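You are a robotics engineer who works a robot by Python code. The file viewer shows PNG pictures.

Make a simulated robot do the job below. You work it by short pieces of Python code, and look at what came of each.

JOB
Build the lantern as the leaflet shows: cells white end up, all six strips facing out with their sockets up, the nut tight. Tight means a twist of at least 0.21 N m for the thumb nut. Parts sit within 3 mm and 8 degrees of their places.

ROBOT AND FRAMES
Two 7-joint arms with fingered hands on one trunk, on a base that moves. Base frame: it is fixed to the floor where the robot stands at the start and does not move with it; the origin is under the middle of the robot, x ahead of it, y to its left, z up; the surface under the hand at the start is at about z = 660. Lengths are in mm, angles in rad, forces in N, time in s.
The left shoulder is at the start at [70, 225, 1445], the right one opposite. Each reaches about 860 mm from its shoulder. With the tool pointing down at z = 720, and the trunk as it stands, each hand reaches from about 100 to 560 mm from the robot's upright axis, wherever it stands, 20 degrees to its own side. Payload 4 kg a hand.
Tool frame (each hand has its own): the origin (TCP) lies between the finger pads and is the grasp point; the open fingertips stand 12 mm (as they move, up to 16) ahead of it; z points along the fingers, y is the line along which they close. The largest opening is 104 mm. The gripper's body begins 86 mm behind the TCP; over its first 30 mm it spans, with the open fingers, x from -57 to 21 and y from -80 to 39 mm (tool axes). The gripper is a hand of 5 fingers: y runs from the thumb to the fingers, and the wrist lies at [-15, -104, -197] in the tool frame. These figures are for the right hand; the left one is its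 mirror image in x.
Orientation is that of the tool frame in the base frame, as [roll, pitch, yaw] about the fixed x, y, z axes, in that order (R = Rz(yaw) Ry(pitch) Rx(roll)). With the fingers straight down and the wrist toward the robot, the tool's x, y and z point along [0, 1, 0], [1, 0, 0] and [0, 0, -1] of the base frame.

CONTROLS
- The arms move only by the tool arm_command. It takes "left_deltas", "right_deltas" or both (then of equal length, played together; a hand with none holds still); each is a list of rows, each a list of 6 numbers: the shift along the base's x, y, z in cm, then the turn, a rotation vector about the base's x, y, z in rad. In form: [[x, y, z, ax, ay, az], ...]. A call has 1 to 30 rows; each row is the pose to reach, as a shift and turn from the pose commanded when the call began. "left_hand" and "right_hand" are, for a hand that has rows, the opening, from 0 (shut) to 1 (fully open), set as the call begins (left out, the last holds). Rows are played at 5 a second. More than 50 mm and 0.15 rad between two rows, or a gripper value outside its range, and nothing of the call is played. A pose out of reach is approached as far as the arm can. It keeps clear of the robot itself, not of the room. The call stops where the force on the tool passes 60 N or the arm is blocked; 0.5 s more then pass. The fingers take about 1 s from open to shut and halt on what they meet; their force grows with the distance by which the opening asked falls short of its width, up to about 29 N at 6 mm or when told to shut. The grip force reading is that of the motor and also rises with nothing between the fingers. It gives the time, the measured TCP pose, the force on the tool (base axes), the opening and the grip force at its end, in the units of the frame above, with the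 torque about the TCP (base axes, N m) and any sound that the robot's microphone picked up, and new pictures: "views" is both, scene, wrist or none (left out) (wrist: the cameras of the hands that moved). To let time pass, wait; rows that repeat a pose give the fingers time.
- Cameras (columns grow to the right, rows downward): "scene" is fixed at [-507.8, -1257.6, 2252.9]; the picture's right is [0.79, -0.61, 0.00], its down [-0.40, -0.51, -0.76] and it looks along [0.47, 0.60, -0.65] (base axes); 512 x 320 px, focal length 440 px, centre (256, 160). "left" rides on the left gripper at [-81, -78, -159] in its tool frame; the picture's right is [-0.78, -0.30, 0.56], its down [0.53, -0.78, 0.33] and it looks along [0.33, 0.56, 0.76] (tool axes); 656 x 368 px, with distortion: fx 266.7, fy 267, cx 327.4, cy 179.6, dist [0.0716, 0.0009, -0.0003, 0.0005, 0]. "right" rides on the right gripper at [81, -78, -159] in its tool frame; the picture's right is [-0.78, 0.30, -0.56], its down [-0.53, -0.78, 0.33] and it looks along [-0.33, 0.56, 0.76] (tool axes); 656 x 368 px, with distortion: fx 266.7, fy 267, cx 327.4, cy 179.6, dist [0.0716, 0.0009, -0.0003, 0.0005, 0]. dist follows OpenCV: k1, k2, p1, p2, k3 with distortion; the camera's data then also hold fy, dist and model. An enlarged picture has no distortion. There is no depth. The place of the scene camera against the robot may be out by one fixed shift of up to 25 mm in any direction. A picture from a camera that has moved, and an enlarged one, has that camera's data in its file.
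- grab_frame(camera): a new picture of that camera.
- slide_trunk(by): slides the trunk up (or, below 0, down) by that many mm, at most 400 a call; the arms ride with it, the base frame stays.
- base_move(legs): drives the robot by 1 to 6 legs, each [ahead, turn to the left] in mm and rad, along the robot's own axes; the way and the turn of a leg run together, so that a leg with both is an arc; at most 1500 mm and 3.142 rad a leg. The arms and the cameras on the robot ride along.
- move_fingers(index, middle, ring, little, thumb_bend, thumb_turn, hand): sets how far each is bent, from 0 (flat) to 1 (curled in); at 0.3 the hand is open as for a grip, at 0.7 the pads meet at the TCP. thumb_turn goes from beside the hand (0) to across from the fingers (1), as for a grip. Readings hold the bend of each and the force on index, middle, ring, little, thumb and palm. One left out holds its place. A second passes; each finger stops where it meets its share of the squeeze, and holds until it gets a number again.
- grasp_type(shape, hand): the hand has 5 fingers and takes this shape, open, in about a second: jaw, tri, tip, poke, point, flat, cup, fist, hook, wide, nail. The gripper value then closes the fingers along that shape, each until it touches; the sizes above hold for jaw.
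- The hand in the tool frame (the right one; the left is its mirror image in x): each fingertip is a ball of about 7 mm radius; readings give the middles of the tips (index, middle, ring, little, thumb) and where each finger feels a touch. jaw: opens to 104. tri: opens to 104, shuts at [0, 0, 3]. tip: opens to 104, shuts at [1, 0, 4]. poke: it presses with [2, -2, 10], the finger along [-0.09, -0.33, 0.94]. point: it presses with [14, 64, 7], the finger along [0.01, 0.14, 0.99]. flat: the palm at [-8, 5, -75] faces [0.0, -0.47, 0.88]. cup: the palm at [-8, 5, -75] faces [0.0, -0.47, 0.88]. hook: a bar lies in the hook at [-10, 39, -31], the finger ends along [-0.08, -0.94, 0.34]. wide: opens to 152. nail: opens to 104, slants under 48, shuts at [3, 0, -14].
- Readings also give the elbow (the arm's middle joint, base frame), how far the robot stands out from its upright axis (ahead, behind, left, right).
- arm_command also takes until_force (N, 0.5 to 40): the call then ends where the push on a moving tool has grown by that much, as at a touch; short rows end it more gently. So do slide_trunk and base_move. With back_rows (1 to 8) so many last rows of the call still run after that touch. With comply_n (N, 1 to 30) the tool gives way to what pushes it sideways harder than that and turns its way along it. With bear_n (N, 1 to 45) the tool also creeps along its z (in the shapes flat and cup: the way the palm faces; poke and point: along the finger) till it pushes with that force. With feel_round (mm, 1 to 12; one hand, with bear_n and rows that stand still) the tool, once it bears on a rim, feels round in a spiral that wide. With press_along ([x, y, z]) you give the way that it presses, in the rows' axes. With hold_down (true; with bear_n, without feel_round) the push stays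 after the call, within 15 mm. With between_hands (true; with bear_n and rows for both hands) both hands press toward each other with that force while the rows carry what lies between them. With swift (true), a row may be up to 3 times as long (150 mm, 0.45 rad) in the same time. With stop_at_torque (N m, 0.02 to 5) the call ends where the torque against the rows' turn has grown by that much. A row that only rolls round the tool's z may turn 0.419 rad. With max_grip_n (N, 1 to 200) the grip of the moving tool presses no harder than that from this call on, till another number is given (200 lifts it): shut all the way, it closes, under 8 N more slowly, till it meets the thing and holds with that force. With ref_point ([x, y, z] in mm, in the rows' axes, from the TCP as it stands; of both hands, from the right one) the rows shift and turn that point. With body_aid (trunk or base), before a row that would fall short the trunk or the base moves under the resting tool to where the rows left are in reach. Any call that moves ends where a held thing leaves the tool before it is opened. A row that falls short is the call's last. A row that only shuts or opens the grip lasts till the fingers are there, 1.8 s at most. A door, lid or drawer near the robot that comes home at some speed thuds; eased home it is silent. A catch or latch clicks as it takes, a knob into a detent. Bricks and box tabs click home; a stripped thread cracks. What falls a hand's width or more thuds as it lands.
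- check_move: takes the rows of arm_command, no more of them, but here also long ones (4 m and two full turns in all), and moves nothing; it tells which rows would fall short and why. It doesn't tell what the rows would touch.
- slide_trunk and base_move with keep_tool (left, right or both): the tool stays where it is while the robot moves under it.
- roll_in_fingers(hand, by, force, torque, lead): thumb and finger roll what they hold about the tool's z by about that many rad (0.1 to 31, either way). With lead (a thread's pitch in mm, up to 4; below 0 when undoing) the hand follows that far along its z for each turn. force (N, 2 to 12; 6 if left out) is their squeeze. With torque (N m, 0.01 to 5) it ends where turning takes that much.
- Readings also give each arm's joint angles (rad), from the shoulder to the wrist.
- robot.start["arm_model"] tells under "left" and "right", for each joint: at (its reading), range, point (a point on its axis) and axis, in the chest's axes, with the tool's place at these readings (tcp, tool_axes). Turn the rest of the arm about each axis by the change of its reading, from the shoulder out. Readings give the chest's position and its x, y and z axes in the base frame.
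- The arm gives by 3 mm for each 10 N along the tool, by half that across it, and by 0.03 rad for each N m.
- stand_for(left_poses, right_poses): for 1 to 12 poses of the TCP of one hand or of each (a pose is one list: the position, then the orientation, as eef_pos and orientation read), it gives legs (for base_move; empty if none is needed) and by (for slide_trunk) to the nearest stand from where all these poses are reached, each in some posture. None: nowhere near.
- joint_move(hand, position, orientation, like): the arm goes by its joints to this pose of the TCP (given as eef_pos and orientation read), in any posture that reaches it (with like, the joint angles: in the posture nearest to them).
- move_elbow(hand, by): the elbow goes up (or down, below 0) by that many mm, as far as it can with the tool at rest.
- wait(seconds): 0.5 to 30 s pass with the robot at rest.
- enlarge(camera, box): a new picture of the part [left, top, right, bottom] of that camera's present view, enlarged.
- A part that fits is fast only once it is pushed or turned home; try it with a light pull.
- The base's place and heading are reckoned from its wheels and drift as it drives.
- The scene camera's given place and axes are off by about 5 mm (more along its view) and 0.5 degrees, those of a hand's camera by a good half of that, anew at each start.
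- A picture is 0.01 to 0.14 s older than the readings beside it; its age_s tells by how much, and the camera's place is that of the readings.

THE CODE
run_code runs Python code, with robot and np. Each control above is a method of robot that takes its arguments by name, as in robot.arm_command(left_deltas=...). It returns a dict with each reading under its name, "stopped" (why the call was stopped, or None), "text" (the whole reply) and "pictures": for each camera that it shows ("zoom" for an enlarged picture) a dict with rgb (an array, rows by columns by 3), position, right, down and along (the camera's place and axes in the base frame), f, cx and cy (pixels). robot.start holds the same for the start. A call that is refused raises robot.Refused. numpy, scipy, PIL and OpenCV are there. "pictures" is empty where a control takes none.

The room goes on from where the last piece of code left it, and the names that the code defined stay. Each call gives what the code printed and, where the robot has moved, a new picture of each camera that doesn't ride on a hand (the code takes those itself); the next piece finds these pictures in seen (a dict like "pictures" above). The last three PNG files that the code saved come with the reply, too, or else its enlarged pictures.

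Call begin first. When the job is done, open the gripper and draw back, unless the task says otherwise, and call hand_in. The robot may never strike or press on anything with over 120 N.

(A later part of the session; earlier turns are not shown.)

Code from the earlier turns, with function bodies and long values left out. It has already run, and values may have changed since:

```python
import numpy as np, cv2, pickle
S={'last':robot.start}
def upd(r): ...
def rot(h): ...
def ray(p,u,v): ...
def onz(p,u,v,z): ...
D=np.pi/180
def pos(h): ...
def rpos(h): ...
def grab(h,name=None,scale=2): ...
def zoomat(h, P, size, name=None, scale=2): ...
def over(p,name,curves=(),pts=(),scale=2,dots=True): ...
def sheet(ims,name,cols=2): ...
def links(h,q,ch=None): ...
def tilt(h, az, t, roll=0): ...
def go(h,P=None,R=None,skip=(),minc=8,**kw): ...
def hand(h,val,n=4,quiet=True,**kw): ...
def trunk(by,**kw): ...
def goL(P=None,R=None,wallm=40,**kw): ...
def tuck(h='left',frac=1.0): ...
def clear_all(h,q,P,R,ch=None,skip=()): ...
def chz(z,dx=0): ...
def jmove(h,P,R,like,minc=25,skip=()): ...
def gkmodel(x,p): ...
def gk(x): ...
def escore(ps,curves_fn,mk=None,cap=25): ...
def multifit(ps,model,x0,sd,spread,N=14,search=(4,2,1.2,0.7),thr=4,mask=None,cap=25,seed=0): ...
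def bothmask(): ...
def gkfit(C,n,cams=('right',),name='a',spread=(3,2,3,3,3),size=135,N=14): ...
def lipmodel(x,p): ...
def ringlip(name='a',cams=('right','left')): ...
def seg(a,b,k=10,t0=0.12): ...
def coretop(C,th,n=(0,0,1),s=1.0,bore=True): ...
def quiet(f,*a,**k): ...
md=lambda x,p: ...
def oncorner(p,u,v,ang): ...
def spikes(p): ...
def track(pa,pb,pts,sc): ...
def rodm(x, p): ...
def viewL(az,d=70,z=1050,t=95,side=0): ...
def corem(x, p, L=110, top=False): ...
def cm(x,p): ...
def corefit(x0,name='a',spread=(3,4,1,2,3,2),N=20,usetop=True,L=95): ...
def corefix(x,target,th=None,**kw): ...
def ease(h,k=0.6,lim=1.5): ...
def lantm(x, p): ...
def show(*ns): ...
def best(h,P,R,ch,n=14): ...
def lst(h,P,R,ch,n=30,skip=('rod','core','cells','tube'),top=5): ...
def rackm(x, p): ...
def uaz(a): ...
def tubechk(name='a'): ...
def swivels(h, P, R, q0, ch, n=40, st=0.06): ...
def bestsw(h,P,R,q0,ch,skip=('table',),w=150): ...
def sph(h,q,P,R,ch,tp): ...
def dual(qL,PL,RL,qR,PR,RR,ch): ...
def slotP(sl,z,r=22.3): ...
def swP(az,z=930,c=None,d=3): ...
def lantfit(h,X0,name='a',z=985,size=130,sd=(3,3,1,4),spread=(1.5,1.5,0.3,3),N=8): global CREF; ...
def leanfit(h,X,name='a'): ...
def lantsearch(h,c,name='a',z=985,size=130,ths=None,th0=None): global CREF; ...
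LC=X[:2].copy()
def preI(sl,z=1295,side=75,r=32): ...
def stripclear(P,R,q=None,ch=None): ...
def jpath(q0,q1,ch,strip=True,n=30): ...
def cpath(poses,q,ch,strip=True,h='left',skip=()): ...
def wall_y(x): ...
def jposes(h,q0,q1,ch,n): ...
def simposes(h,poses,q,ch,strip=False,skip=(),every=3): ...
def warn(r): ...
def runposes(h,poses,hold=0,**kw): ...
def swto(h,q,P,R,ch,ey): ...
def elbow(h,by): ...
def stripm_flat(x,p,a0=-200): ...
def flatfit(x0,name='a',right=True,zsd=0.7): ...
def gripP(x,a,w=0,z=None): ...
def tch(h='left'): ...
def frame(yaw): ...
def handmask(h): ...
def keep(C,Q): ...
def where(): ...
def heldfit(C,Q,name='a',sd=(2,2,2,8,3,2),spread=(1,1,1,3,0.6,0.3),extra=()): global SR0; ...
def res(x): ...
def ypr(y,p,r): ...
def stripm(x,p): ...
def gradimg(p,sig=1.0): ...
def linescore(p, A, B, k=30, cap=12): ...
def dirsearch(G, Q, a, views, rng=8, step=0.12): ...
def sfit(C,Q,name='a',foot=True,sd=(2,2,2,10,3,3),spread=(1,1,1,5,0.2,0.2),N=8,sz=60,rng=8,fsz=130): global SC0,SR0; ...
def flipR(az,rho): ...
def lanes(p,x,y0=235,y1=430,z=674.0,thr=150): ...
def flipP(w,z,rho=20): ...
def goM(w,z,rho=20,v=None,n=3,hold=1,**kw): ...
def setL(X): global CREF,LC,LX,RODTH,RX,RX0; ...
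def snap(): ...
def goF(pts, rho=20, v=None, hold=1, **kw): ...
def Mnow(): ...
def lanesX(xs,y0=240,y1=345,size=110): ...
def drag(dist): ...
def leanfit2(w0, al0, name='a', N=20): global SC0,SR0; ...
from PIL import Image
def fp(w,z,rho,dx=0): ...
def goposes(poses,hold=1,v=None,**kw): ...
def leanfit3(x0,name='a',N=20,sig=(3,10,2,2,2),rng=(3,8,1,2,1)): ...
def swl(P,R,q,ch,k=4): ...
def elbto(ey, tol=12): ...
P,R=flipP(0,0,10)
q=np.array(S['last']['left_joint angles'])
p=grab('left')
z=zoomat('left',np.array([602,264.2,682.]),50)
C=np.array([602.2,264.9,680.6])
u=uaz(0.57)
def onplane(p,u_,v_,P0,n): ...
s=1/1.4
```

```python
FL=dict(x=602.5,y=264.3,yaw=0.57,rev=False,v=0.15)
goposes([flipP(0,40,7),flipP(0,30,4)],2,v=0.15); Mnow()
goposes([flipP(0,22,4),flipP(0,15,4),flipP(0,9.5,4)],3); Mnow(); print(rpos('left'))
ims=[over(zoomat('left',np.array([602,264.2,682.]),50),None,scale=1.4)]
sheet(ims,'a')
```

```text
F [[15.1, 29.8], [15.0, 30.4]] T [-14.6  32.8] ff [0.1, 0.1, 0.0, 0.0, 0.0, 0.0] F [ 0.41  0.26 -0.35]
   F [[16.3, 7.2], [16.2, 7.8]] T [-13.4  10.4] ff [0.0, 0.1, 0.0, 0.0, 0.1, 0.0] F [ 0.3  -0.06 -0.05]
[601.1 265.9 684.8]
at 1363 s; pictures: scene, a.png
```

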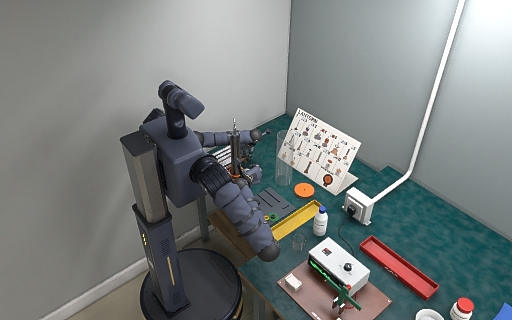

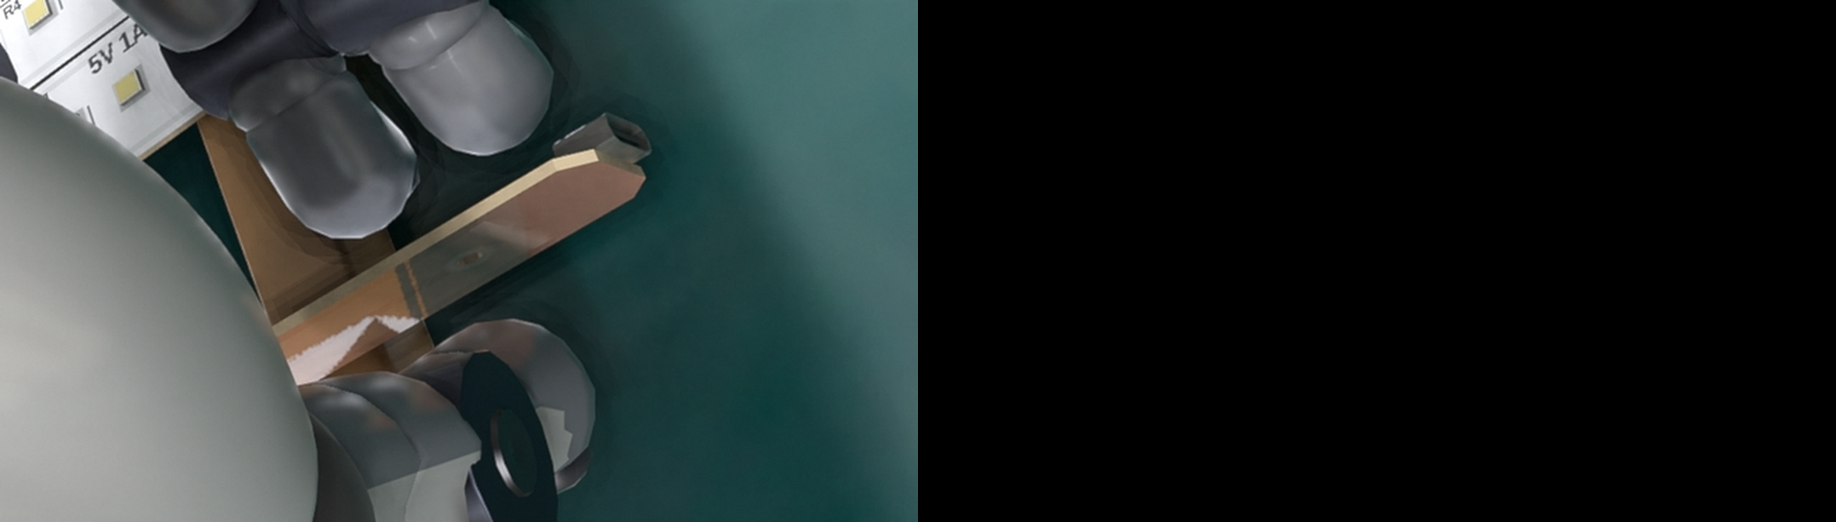

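```python
FL['x']=603.3
goposes([flipP(-1.4,9.5,4)],2); Mnow()
hand('left',0.06,3,max_grip_n=9); Mnow()
hand('left',0.0,8,max_grip_n=9); Mnow(); tch()
r=upd(robot.wait(seconds=2.)); Mnow(); tch(); print(rpos('left'))
sheet([over(zoomat('left',np.array([602,264.2,682.]),50),None,scale=1.4),over(zoomat('left',np.array([470,263,682.]),100),None,scale=1.4)],'a')
```

```text
F [[14.6, 8.8], [14.5, 9.4]] T [-15.1  11.8] ff [0.0, 0.1, 0.1, 0.0, 0.0, 0.0] F [ 0.13 -0.17 -0.14]
   F [[6.7, 10.7], [7.4, 11.2]] T [-5.5 13. ] ff [2.0, 2.2, 0.0, 0.0, 4.0, 0.0] F [-0.03  0.    0.12]
   F [[6.7, 10.7], [7.4, 11.2]] T [-5.5 13. ] ff [2.0, 2.2, 0.0, 0.0, 4.1, 0.0] F [-0.15  0.13  0.08]
   tips [[-7.8, 6.9, 2.4], [9.1, 7.5, 1.8]] [-0.7, -5.5, 0.9] touch [[-7.5, 2.8, 1.8], [8.9, 2.0, 2.6], None, None, [-0.9, 0.0, 2.1]] ff [2.0, 2.2, 0.0, 0.0, 4.1, 0.0]
   F [[6.7, 10.7], [7.4, 11.2]] T [-5.5 13. ] ff [2.0, 2.2, 0.1, 0.0, 4.1, 0.1] F [-0.02  0.    0.02]
   tips [[-7.8, 6.9, 2.4], [9.1, 7.5, 1.8]] [-0.7, -5.5, 0.9] touch [[-8.6, 2.3, 2.1], [9.0, 2.0, 1.9], None, None, [-0.8, 0.6, 1.8]] ff [2.0, 2.2, 0.1, 0.0, 4.1, 0.1]
[602.6 264.3 686.1]
at 1369 s; pictures: scene, a.png
```

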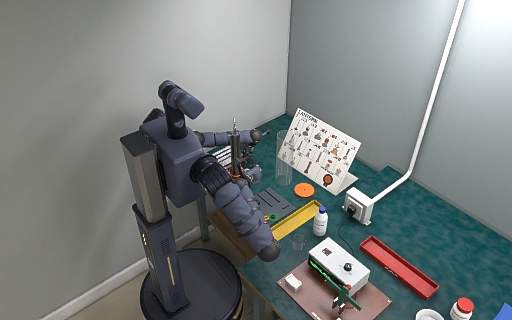

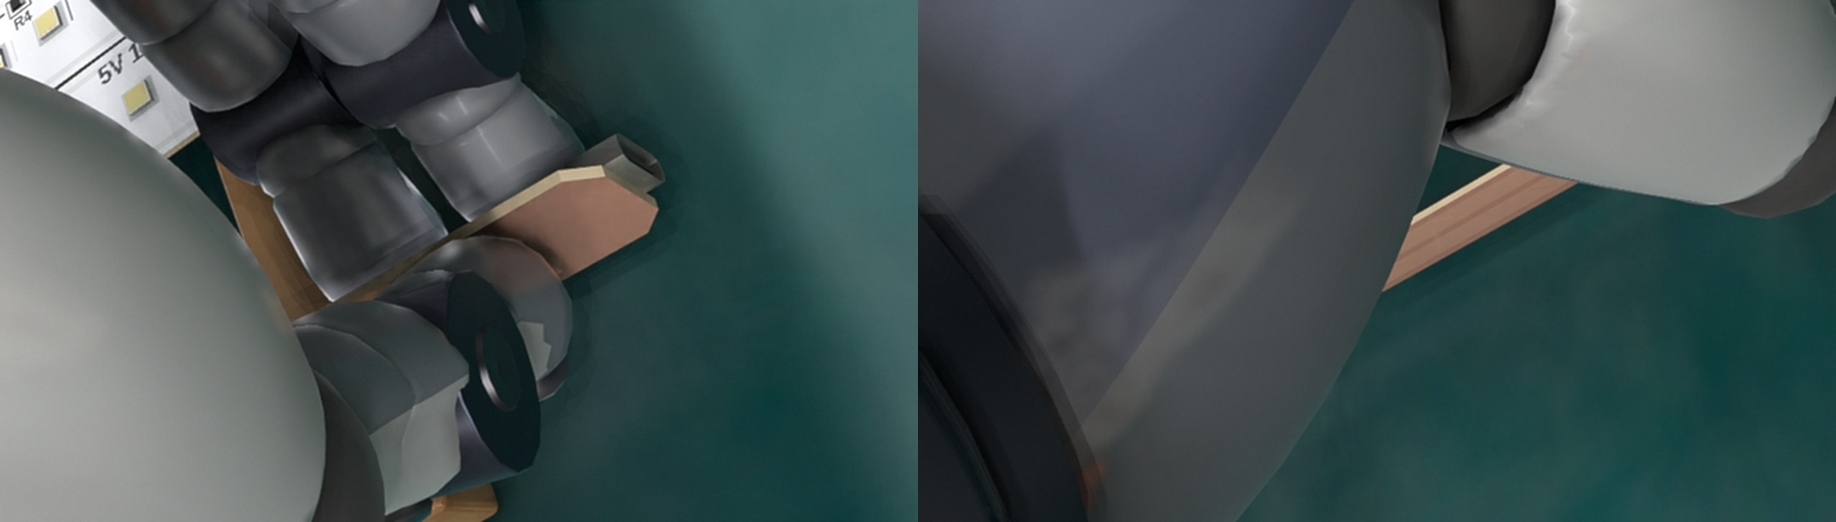

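```python
hand('left',0.04,4); Mnow()
goposes([flipP(-1.4,8,4),flipP(-1.4,7.0,4)],2); Mnow()
hand('left',0.0,8,max_grip_n=9); Mnow(); tch()
r=upd(robot.wait(seconds=2.)); Mnow(); tch(); print(rpos('left'))
sheet([over(zoomat('left',np.array([602,264.2,682.]),50),None,scale=1.4),over(zoomat('left',np.array([470,263,682.]),100),None,scale=1.4)],'a')
```

```text
F [[6.7, 10.7], [7.4, 11.2]] T [-5.5 13. ] ff [2.0, 2.2, 0.0, 0.0, 4.1, 0.1] F [-0.02  0.08 -0.04]
   F [[5.2, 9.4], [5.8, 10.0]] T [-7.  11.8] ff [2.1, 2.3, 0.0, 0.1, 4.3, 0.0] F [0.45 0.19 1.15]
   F [[5.2, 9.3], [5.8, 9.9]] T [-7.  11.7] ff [2.2, 2.3, 0.1, 0.0, 4.4, 0.1] F [0.56 0.38 1.4 ]
   tips [[-7.8, 6.9, 2.4], [9.1, 7.5, 1.8]] [-0.7, -5.5, 0.9] touch [[-7.8, 2.4, 2.1], [9.2, 1.4, 1.5], None, None, [-1.0, -0.6, 0.8]] ff [2.2, 2.3, 0.1, 0.0, 4.4, 0.1]
   F [[5.2, 9.3], [5.8, 9.9]] T [-7.  11.7] ff [2.1, 2.3, 0.1, 0.1, 4.5, 0.1] F [0.61 0.44 1.23]
   tips [[-7.8, 6.9, 2.4], [9.1, 7.5, 1.8]] [-0.7, -5.5, 0.9] touch [[-7.8, 2.5, 1.8], [9.2, 2.2, 1.3], None, None, [-0.5, 0.4, 1.2]] ff [2.1, 2.3, 0.1, 0.1, 4.5, 0.1]
[602.9 262.8 684.8]
at 1374 s; pictures: scene, a.png
```

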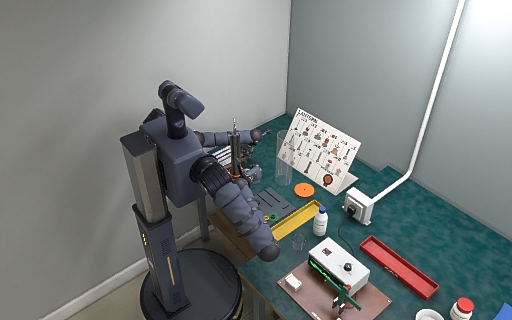

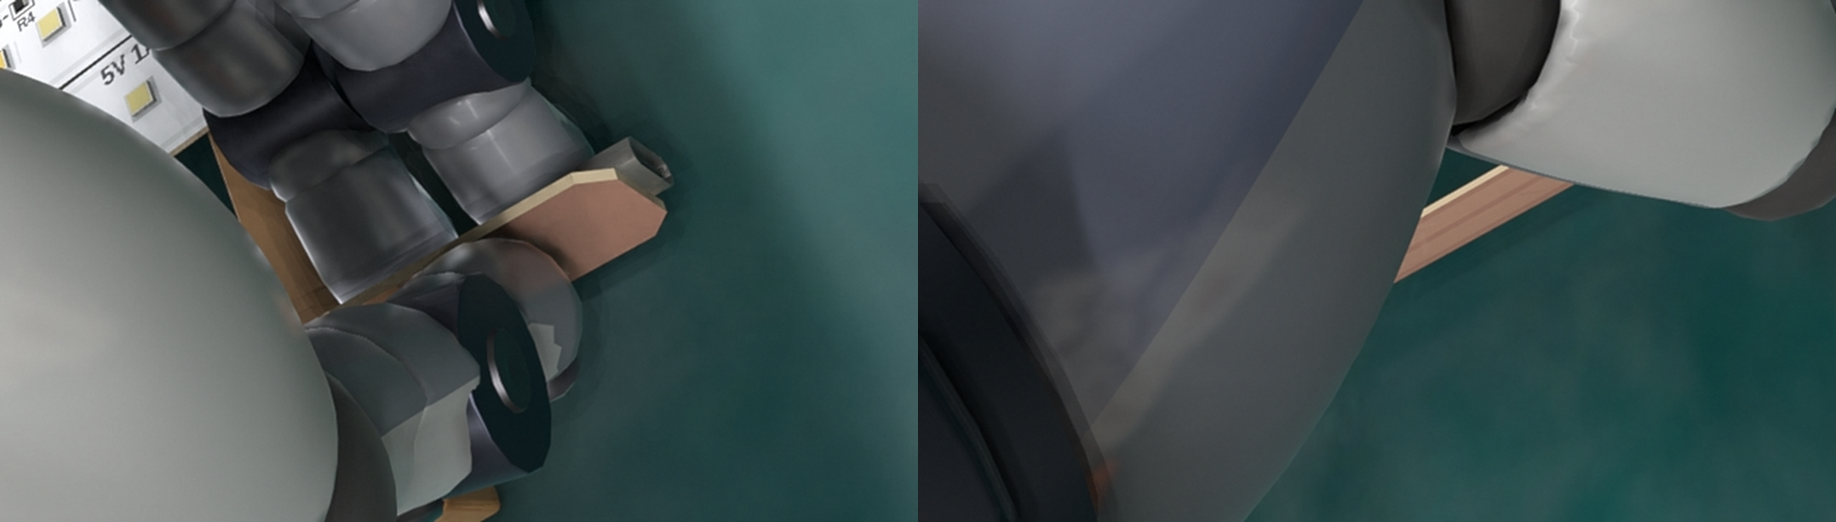

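```python
goposes([flipP(-0.5,8.5,4)],2); Mnow()
hand('left',0.0,3,max_grip_n=3); Mnow()
hand('left',0.08,4); Mnow(); ims=[over(zoomat('left',np.array([602,264.2,682.]),50),None,scale=1.4)]
goposes([flipP(-0.5,7.5,4),flipP(-0.5,7.0,4)],2); Mnow(); ims+=[over(zoomat('left',np.array([602,264.2,682.]),50),None,scale=1.4)]
sheet(ims,'a')
```

```text
F [[6.4, 8.9], [7.3, 9.9]] T [-7.1 10.7] ff [2.3, 2.0, 0.0, 0.1, 4.2, 0.0] F [0.19 0.1  0.31]
   F [[6.8, 8.7], [6.9, 8.6]] T [-8.8  9.9] ff [0.4, 0.3, 0.1, 0.0, 0.7, 0.2] F [ 0.02 -0.09  0.81]
   F [[10.3, 6.6], [9.8, 6.6]] T [-13.1   9.7] ff [0.1, 0.0, 0.0, 0.0, 0.1, 0.1] F [-0.17 -0.15  0.08]
   F [[9.2, 5.4], [8.8, 5.4]] T [-14.2   8.5] ff [0.1, 0.0, 0.0, 0.0, 0.0, 0.0] F [-0.29 -0.34 -0.08]
at 1379 s; pictures: scene, a.png
```

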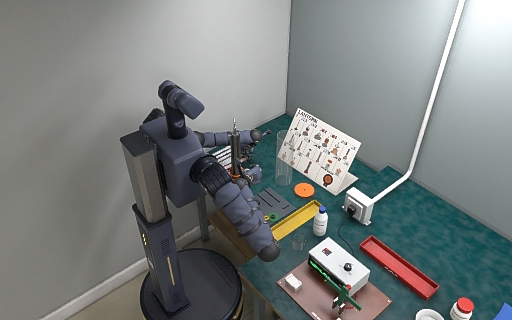

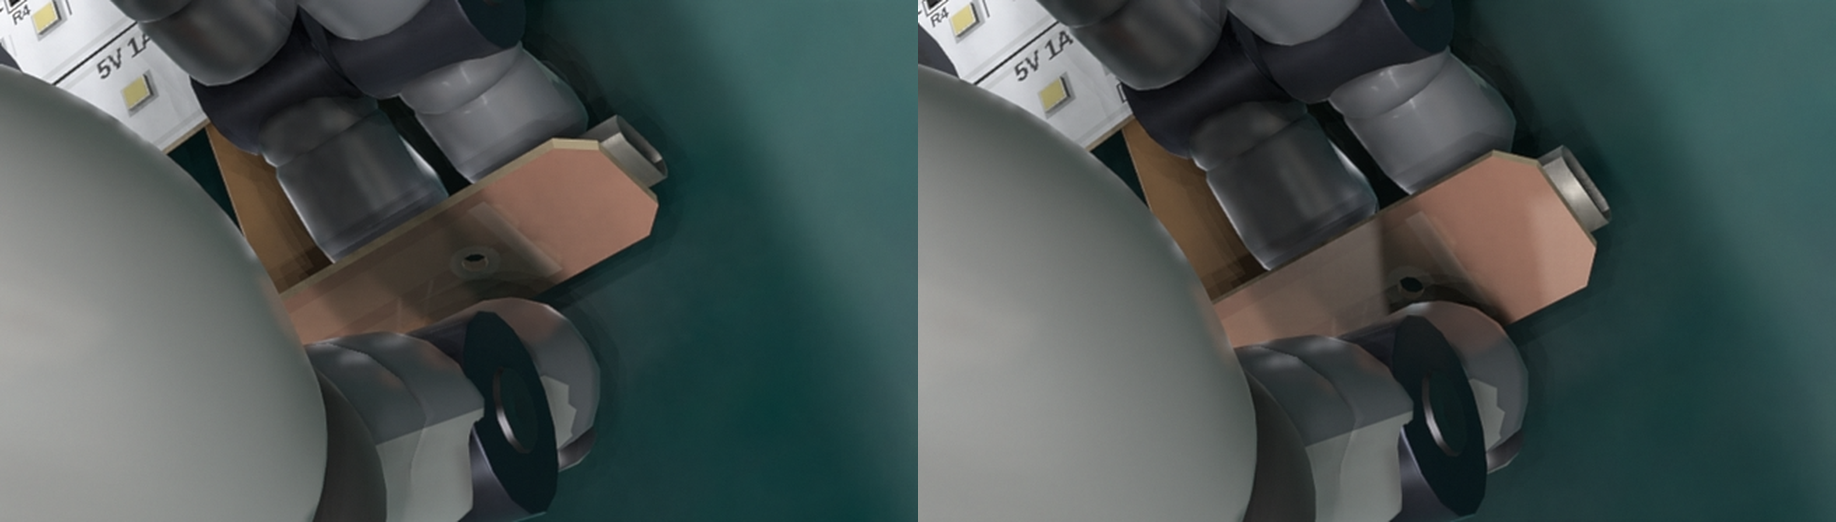

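```python
goposes([flipP(0,7.8,5)],2); Mnow()
hand('left',0.0,6,max_grip_n=5); Mnow(); tch()
hand('left',0.0,6,max_grip_n=9); Mnow(); tch()
r=upd(robot.wait(seconds=2.)); Mnow(); tch(); print(rpos('left'))
sheet([over(zoomat('left',np.array([602,264.2,682.]),50),None,scale=1.4),over(zoomat('left',np.array([470,263,682.]),100),None,scale=1.4)],'a')
```

```text
F [[13.1, 6.4], [12.9, 6.4]] T [-10.1   9.7] ff [0.0, 0.1, 0.0, 0.0, 0.1, 0.1] F [-0.17 -0.21  0.26]
   F [[9.7, 7.4], [8.7, 7.0]] T [-4.1  9.6] ff [2.1, 2.2, 0.1, 0.0, 4.3, 0.0] F [0.17 0.1  0.33]
   tips [[-8.4, 7.9, 3.6], [8.8, 6.8, 4.2]] [-0.1, -6.1, 2.6] touch [[-7.6, 2.8, 3.9], [7.8, 2.9, 2.8], None, None, [-0.6, -0.2, 2.6]] ff [2.1, 2.2, 0.1, 0.0, 4.3, 0.0]
   F [[7.9, 7.4], [8.8, 7.0]] T [-4.   9.6] ff [3.6, 4.3, 0.1, 0.1, 7.8, 0.0] F [ 0.13 -0.1   0.05]
   tips [[-7.8, 6.0, 3.8], [8.8, 6.8, 4.2]] [-0.1, -6.1, 2.6] touch [[-7.7, 1.5, 4.2], [8.3, 2.2, 3.1], None, None, [0.3, -1.2, 2.5]] ff [3.6, 4.3, 0.1, 0.1, 7.8, 0.0]
   F [[7.9, 7.4], [8.8, 7.0]] T [-4.   9.6] ff [3.7, 4.3, 0.0, 0.1, 7.7, 0.0] F [-0.27 -0.38  0.07]
   tips [[-7.8, 6.0, 3.8], [8.8, 6.8, 4.2]] [-0.1, -6.1, 2.6] touch [[-7.3, -0.3, 3.7], [7.9, 2.2, 3.6], None, None, [-0.6, -0.6, 3.0]] ff [3.7, 4.3, 0.0, 0.1, 7.7, 0.0]
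[603.6 266.6 684.3]
at 1385 s; pictures: scene, a.png
```

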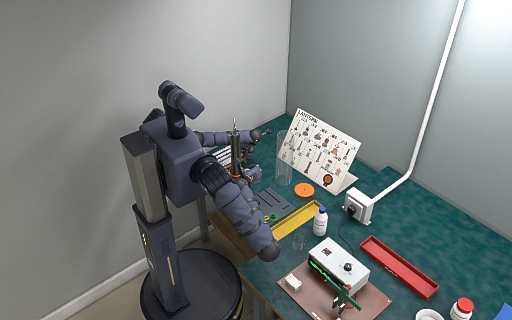

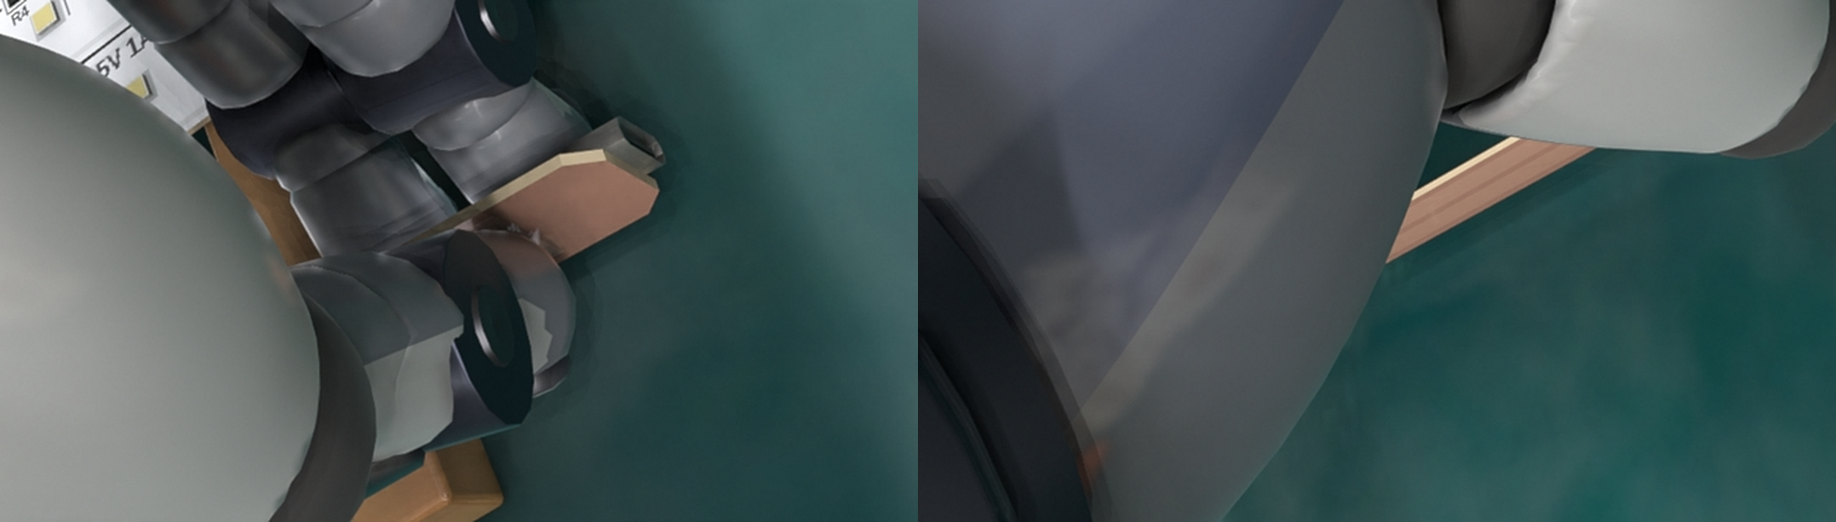

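```python
def mkQ(u,n):
    u=np.array(u,float); u/=np.linalg.norm(u); n=np.array(n,float); n-=u*(n@u); n/=np.linalg.norm(n); return np.c_[u,np.cross(n,u),n]
C=np.array([603.,267.2,680.4]); Q=mkQ(uaz(1),[0,np.cos(12*D),-np.sin(12*D)]); keep(C,Q)
goposes([(pos('left')+[0,0,dz],rot('left')) for dz in (2,5,9,14,20,28,36,45)],2); tch()
C,Q=where(); C,Q=sfit(C,Q,'a',foot=False,rng=0)
p=grab('left'); Image.fromarray(p['rgb']).resize((1312,736)).save('b.png')
```

```text
tips [[-7.8, 6.0, 3.8], [8.8, 6.8, 4.2]] [0.5, -6.0, 3.4] touch [[-7.4, 1.3, 3.0], [8.2, 2.2, 2.4], None, None, [-0.6, -0.9, 2.7]] ff [3.6, 4.1, 0.0, 0.0, 7.7, 0.0]
   scores [1735, 1729, 1693, 1597, 1492, 1478]
   edgefit [604.68 266.48 721.07   3.06  -0.07  -1.7 ] inl [13, 0, 0, 0, 6, 0, 0, 0, 4, 0, 4, 0, 0, 0, 0, 6, 1, 0, 0, 0, 1, 0, 0, 0, 0, 0, 0, 0]
   hole [604.68 266.48 721.07] ypr [ -0.7  -0.1 -98.9] foot [338.7  269.73 720.69] a -2.0 centre in tool [-0.07  2.46  6.86] u in tool [-1.   -0.01 -0.01] n in tool [-0.01  1.    0.08]
at 1387 s; pictures: scene, a.png, b.png
```

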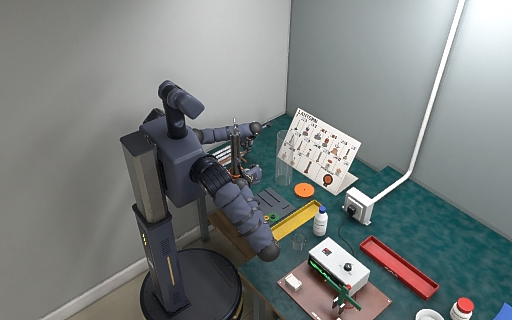

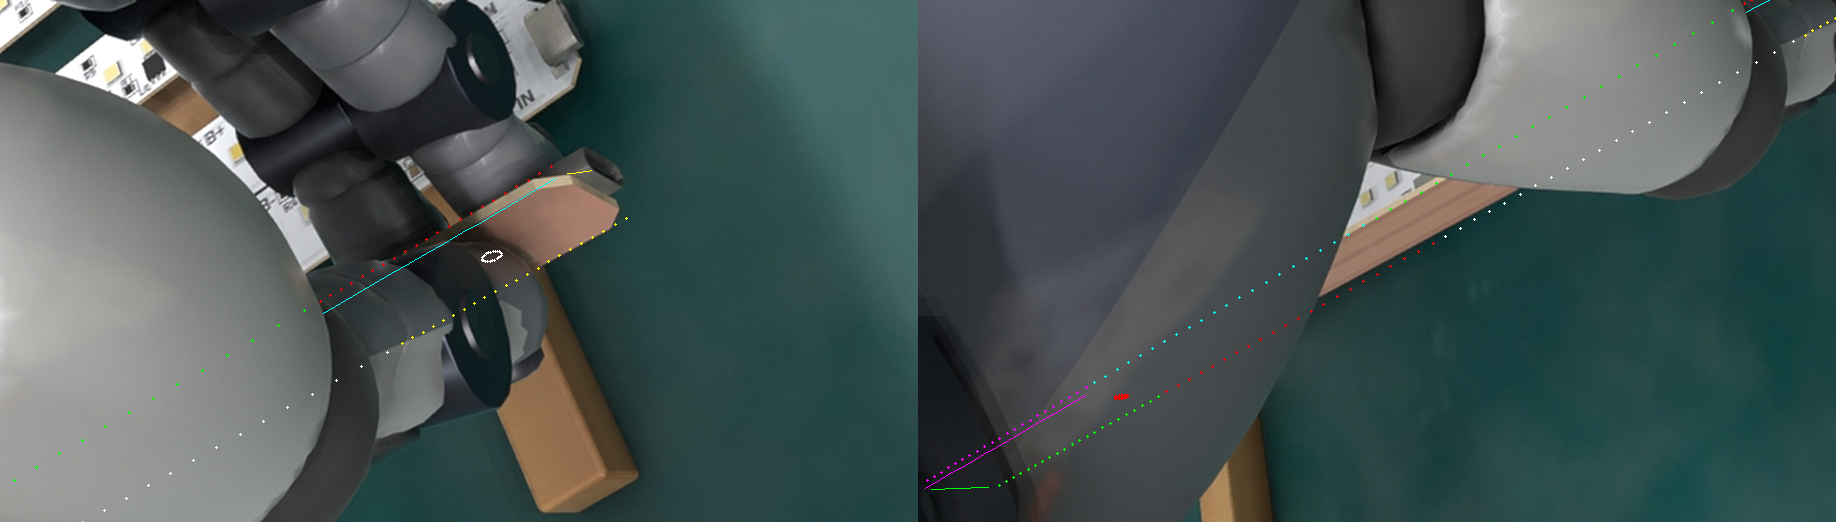

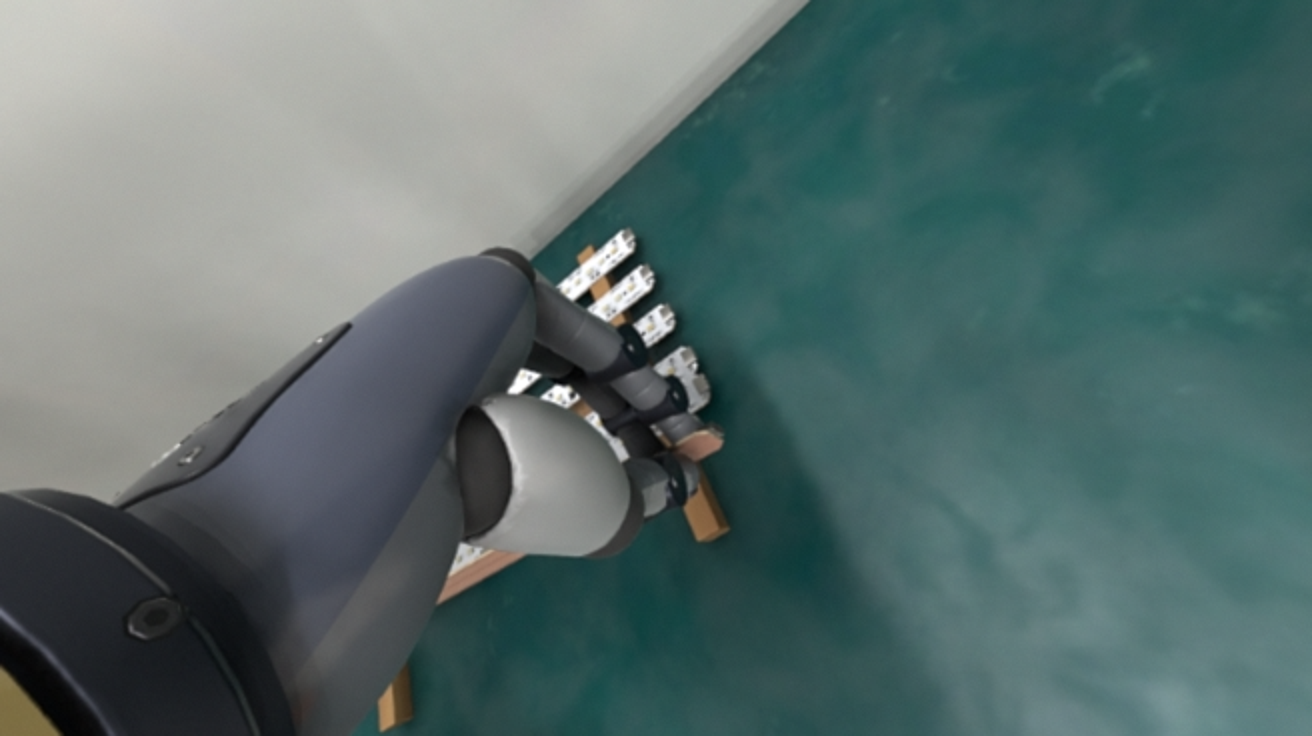

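```python
trunk(S['last']['trunk travel left (down, up)'][1]-2); tch()
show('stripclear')
print(LC,LX)
q=np.array(S['last']['left_joint angles'])
PA=np.r_[LC+75*uaz(323.2)[:2],1300]
WAY=[([600,250,1040],tilt('left',-15,0)),([600,190,1110],tilt('left',-50,20)),([570,170,1210],tilt('left',-85,55)),(PA,tilt('left',-126.8,90))]
q=cpath(WAY,q,None)
print(pos('right'),S['last']['right_elbow'])
```

```text
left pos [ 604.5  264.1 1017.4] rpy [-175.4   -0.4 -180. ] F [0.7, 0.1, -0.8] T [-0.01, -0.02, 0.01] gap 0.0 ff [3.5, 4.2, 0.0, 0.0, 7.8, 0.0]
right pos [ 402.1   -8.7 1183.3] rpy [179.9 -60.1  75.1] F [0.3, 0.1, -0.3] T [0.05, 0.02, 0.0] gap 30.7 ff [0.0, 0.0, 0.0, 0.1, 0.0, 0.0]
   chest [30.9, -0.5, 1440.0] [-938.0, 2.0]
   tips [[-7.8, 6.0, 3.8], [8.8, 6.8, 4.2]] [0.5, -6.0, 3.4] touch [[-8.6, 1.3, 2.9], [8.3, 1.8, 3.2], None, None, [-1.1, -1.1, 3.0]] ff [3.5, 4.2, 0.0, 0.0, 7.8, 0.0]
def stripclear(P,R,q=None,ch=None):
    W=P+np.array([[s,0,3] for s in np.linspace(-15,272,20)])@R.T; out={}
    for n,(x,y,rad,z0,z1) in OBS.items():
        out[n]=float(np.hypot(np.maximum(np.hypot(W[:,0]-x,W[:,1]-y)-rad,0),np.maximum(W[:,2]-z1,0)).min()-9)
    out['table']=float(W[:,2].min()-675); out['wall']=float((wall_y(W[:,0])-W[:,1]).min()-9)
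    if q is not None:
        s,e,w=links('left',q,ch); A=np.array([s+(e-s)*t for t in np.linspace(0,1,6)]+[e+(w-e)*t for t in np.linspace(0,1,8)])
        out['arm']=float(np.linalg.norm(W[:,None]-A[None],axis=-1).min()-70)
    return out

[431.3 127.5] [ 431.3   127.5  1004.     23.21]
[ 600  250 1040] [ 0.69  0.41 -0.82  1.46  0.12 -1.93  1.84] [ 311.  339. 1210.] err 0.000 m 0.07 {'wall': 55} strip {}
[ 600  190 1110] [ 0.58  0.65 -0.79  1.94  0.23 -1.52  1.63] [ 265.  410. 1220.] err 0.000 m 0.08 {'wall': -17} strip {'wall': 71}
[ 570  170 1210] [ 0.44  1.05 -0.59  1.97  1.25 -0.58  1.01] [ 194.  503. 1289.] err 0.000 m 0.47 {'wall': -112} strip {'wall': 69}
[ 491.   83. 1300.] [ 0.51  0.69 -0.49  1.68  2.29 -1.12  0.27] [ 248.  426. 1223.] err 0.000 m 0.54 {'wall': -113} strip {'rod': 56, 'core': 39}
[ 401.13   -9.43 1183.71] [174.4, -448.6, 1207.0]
at 1391 s; pictures: scene
```

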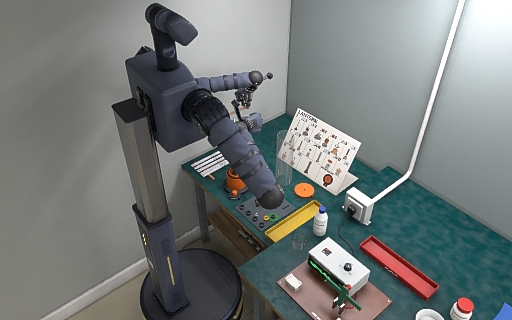

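```python
q0=np.array(S['last']['left_joint angles'])
for ey in (150,200):
    q=swto('left',q0,rpos('left'),rot('left'),None,ey); print(np.round(q,2),links('left',q)[1].round(),{k:round(v) for k,v in clear_all('left',q,rpos('left'),rot('left')).items() if v<70})
    q=cpath(WAY,q,None)
qr=np.array(S['last']['right_joint angles'])
PR=np.r_[LC-95*uaz(65)[:2],1040]
cpath([(PR,tilt('right',65,75))],qr,None,False,'right')
```

```text
[ 0.54 -0.22  0.18  1.28 -0.86 -1.71  1.37] [ 285.  152. 1174.] {'rod': 47}
[ 600  250 1040] [ 0.44 -0.22  0.05  1.46 -0.85 -1.67  1.16] [ 258.  152. 1157.] err 0.000 m 0.18 {'rod': 47} strip {}
[ 600  190 1110] [ 0.25 -0.17  0.02  1.94 -0.33 -1.46  0.7 ] [ 202.  167. 1130.] err 0.000 m 0.18 {'rod': 51} strip {'wall': 71}
[ 570  170 1210] [ 0.33 -0.06  0.41  1.97  0.77 -1.64  0.33] [ 226.  209. 1134.] err 0.000 m 0.23 {} strip {'wall': 69}
[ 491.   83. 1300.] [ 0.48 -0.16  0.42  1.68  1.44 -1.99  0.53] [ 271.  179. 1159.] err 0.000 m 0.02 {} strip {'rod': 56, 'core': 39}
[ 0.53 -0.06 -0.06  1.28 -0.61 -1.83  1.5 ] [ 287.  202. 1166.] {'rod': 55}
[ 600  250 1040] [ 0.46 -0.02 -0.18  1.46 -0.6  -1.8   1.31] [ 265.  211. 1153.] err 0.000 m 0.18 {'rod': 55} strip {}
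[ 600  190 1110] [ 0.27  0.08 -0.17  1.94 -0.18 -1.53  0.96] [ 210.  246. 1128.] err 0.000 m 0.20 {'rod': 57} strip {'wall': 71}
[ 570  170 1210] [ 0.25  0.2   0.22  1.97  0.94 -1.42  0.52] [ 200.  291. 1132.] err 0.000 m 0.47 {} strip {'wall': 69}
[ 491.   83. 1300.] [ 0.42  0.05  0.2   1.68  1.64 -1.75  0.54] [ 254.  244. 1147.] err 0.000 m 0.25 {} strip {'rod': 56, 'core': 39}
[ 391.   41. 1040.] [-0.18  0.43 -0.98  1.9  -1.3  -0.55  2.89] [  53. -350. 1137.] err 0.000 m 0.02 {'core': 63} strip {}
at 1391 s; pictures: none, as the robot has not moved
```

```python
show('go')
go('right',PR,tilt('right',65,75))
elbto(200); tch()
for P,R in WAY[:2]:
    goL(P,R); tch()
```

```text
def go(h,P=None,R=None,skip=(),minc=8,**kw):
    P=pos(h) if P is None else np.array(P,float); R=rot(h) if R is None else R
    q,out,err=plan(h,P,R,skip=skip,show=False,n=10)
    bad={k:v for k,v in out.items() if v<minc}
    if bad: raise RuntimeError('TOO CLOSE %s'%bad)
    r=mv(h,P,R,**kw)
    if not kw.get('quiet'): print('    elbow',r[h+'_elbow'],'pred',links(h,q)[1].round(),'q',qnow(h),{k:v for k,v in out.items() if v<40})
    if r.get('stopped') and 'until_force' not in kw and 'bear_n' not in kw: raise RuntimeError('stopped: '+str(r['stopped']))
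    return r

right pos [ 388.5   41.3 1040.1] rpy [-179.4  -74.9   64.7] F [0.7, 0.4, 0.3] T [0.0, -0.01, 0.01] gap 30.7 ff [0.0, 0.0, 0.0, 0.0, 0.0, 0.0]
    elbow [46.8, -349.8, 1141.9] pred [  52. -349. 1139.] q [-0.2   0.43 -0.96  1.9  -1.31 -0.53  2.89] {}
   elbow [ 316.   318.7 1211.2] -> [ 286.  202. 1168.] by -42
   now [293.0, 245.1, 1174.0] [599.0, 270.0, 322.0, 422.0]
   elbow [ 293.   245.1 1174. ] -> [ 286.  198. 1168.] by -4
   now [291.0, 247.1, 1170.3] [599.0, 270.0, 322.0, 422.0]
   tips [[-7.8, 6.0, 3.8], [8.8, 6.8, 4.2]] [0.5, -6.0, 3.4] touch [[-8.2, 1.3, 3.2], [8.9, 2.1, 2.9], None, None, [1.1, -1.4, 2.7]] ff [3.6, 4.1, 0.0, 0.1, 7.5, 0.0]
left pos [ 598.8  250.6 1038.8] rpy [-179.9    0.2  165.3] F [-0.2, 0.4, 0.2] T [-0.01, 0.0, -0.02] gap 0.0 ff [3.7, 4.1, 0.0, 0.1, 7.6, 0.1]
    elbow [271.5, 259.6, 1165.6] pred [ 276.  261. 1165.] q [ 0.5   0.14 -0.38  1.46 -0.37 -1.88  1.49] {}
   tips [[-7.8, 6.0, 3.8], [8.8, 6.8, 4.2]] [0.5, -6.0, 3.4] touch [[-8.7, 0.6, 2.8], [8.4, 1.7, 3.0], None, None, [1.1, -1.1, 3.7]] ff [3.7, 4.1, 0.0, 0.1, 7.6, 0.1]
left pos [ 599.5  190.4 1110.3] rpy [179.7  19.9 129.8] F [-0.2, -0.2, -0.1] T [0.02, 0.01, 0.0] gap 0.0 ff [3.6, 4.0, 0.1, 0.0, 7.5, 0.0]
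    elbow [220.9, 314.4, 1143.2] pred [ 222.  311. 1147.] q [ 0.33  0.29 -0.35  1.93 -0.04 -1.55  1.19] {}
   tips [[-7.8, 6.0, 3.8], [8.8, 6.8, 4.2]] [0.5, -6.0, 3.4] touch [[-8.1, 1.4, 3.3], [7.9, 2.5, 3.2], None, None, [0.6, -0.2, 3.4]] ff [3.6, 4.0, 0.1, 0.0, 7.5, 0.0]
at 1397 s; pictures: scene
```

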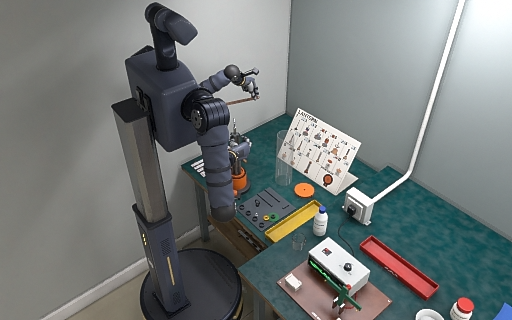

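```python
tuck('left')
goL(*WAY[2]); tch(); tuck('left')
goL([545,110,1290],tilt('left',-115,80)); tch()
goL(np.r_[LC+60*uaz(323.2)[:2],1300],tilt('left',-126.8,90)); tch()
p=grab('right'); Image.fromarray(p['rgb']).resize((1312,736)).save('b.png')
C,Q=where(); print(C,Q.round(2))
```

```text
tuck [ 222.  312. 1147.] -> [ 207.3  256.2 1131.9] tcp off [-0.   0.6 -0.1]
left pos [ 570.2  169.8 1209.2] rpy [-179.9   55.2   94.9] F [0.2, 0.9, 0.5] T [-0.02, 0.0, 0.0] gap 0.0 ff [3.3, 4.0, 0.0, 0.0, 7.2, 0.0]
    elbow [190.4, 339.3, 1145.1] pred [ 196.  304. 1136.] q [ 0.21  0.35  0.11  1.96  1.03 -1.27  0.6 ] {}
   tips [[-7.8, 6.0, 3.8], [9.2, 6.4, 4.0]] [0.5, -6.0, 3.4] touch [[-8.4, 0.3, 3.1], [9.2, 0.3, 2.3], None, None, [0.4, -0.9, 3.6]] ff [3.3, 4.0, 0.0, 0.0, 7.2, 0.0]
    tuck [ 190.  339. 1145.] -> [ 192.8  308.1 1137.8] tcp off [-0.6  0.2 -0. ]
left pos [ 543.5  113.2 1289.7] rpy [179.7  79.9  64.6] F [-0.8, 1.0, 0.0] T [0.01, -0.01, 0.02] gap 0.0 ff [3.1, 4.0, 0.0, 0.0, 7.1, 0.1]
    elbow [262.2, 298.3, 1163.6] pred [ 263.  284. 1162.] q [ 0.45  0.23  0.13  1.65  1.57 -1.57  0.46] {}
   tips [[-7.8, 6.0, 3.8], [9.2, 6.4, 4.0]] [0.5, -6.0, 3.4] touch [[-8.2, 0.9, 2.9], [8.5, 1.4, 2.1], None, None, [0.9, -0.6, 3.7]] ff [3.1, 4.0, 0.0, 0.0, 7.1, 0.1]
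left pos [ 479.2   92.8 1302.9] rpy [114.9  90.  -11.9] F [-0.1, -0.4, -0.4] T [0.01, -0.03, 0.01] gap 0.0 ff [3.2, 4.0, 0.0, 0.0, 7.2, 0.0]
    elbow [237.3, 299.0, 1148.8] pred [ 237.  278. 1148.] q [ 0.36  0.23  0.08  1.71  1.8  -1.61  0.52] {}
   tips [[-7.8, 6.0, 3.8], [9.2, 6.4, 4.0]] [0.5, -6.0, 3.4] touch [[-7.6, 1.1, 3.2], [9.3, 0.9, 2.8], None, None, [1.1, -0.5, 3.8]] ff [3.2, 4.0, 0.0, 0.0, 7.2, 0.0]
[ 477.05   85.86 1304.92] [[-0.01 -0.66  0.75]
 [ 0.01 -0.75 -0.66]
 [ 1.    0.    0.02]]
at 1404 s; pictures: scene, b.png
```

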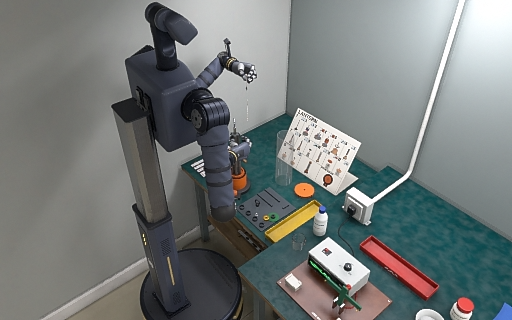

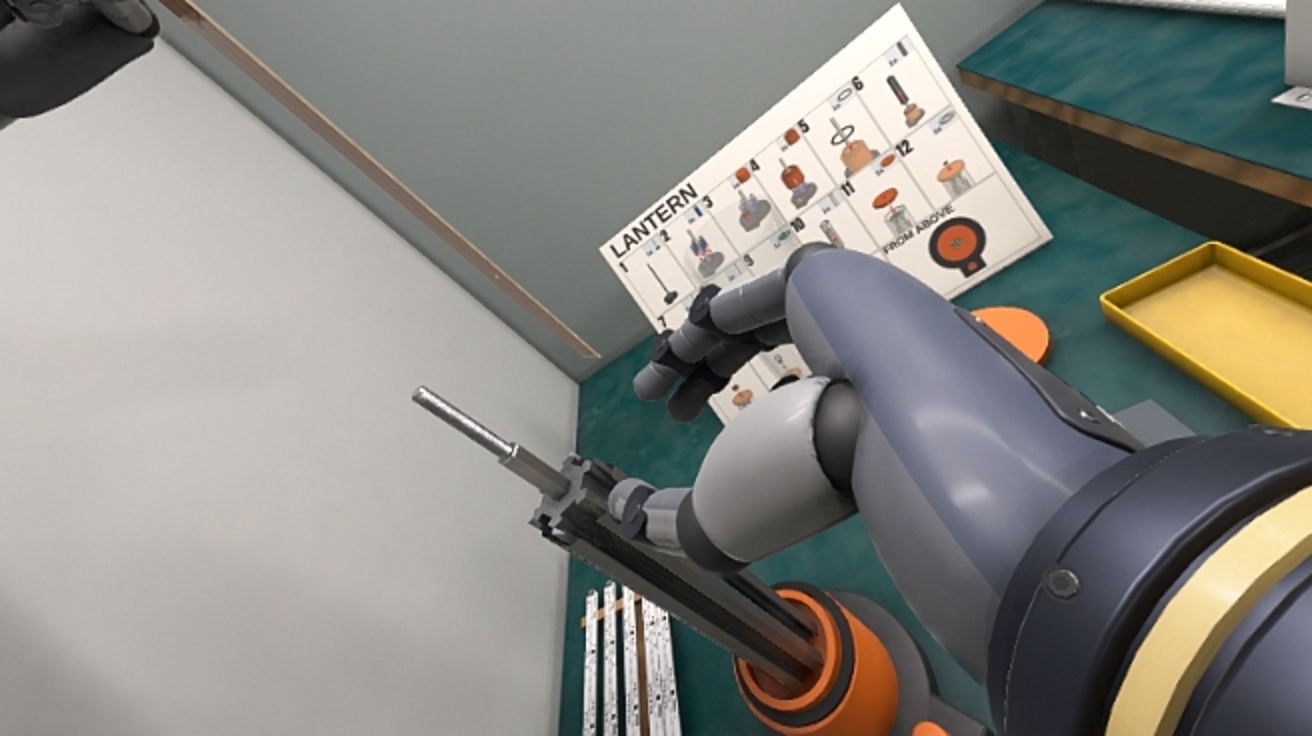

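```python
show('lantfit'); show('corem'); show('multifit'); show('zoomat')
print(p['position'])
go('right',pos('right')+[5,-35,-5],rot('right'))
C,Q=where(); C,Q=sfit(C,Q,'a')
X=lantfit('right',LX)
```

```text
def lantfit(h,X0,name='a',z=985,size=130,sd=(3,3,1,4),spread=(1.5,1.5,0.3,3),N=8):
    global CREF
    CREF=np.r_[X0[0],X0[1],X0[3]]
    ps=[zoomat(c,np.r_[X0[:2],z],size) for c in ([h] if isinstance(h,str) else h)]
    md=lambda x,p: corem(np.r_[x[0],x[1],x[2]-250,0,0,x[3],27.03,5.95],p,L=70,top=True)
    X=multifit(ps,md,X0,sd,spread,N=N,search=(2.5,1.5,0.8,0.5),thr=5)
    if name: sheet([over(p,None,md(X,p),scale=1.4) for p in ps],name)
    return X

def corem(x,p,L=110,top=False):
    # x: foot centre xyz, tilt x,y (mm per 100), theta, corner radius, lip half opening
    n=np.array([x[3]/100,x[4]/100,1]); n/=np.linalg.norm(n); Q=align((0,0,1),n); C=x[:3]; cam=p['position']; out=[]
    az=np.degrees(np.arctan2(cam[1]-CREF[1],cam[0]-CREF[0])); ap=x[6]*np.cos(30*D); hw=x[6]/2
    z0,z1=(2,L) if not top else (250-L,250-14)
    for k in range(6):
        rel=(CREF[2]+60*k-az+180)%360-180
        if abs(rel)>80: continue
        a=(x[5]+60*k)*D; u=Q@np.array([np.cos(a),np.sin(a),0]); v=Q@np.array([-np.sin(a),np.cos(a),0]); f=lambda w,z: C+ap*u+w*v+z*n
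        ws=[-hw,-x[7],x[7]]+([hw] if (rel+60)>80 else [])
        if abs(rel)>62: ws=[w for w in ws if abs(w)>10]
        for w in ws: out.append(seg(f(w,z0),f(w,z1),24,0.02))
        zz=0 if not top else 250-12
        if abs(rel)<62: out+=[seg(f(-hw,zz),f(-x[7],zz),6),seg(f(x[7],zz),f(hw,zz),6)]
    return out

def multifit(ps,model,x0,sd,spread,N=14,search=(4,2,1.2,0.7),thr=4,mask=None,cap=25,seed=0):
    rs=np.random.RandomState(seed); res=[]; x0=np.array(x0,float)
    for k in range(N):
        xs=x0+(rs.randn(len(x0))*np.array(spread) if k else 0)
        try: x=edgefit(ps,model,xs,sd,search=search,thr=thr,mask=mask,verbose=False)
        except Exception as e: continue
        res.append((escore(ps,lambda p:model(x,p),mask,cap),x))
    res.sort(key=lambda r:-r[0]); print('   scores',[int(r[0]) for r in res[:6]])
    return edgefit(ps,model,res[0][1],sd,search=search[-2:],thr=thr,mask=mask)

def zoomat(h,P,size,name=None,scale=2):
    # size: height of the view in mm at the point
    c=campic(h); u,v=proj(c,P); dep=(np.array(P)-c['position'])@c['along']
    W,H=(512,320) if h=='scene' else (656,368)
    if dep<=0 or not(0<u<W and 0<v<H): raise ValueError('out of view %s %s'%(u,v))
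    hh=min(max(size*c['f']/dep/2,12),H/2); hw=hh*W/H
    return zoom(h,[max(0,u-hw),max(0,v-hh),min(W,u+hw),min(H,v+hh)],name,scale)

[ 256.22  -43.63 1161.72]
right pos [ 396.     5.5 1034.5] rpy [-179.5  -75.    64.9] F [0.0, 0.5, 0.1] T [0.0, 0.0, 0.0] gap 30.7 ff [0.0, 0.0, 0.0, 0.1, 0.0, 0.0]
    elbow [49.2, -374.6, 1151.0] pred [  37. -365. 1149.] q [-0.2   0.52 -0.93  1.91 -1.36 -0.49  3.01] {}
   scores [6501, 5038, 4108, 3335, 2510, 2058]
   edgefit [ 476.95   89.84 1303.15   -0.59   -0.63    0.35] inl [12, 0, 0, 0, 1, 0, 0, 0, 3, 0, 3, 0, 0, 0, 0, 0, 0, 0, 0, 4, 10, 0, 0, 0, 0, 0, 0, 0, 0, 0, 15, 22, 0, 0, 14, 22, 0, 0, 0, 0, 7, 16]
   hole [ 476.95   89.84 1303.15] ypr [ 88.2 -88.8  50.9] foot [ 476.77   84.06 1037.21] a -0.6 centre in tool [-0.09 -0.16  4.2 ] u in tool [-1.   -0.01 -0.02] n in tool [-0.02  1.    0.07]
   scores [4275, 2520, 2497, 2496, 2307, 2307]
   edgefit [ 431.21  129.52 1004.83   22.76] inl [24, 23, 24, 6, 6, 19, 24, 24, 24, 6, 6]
at 1406 s; pictures: scene, a.png
```

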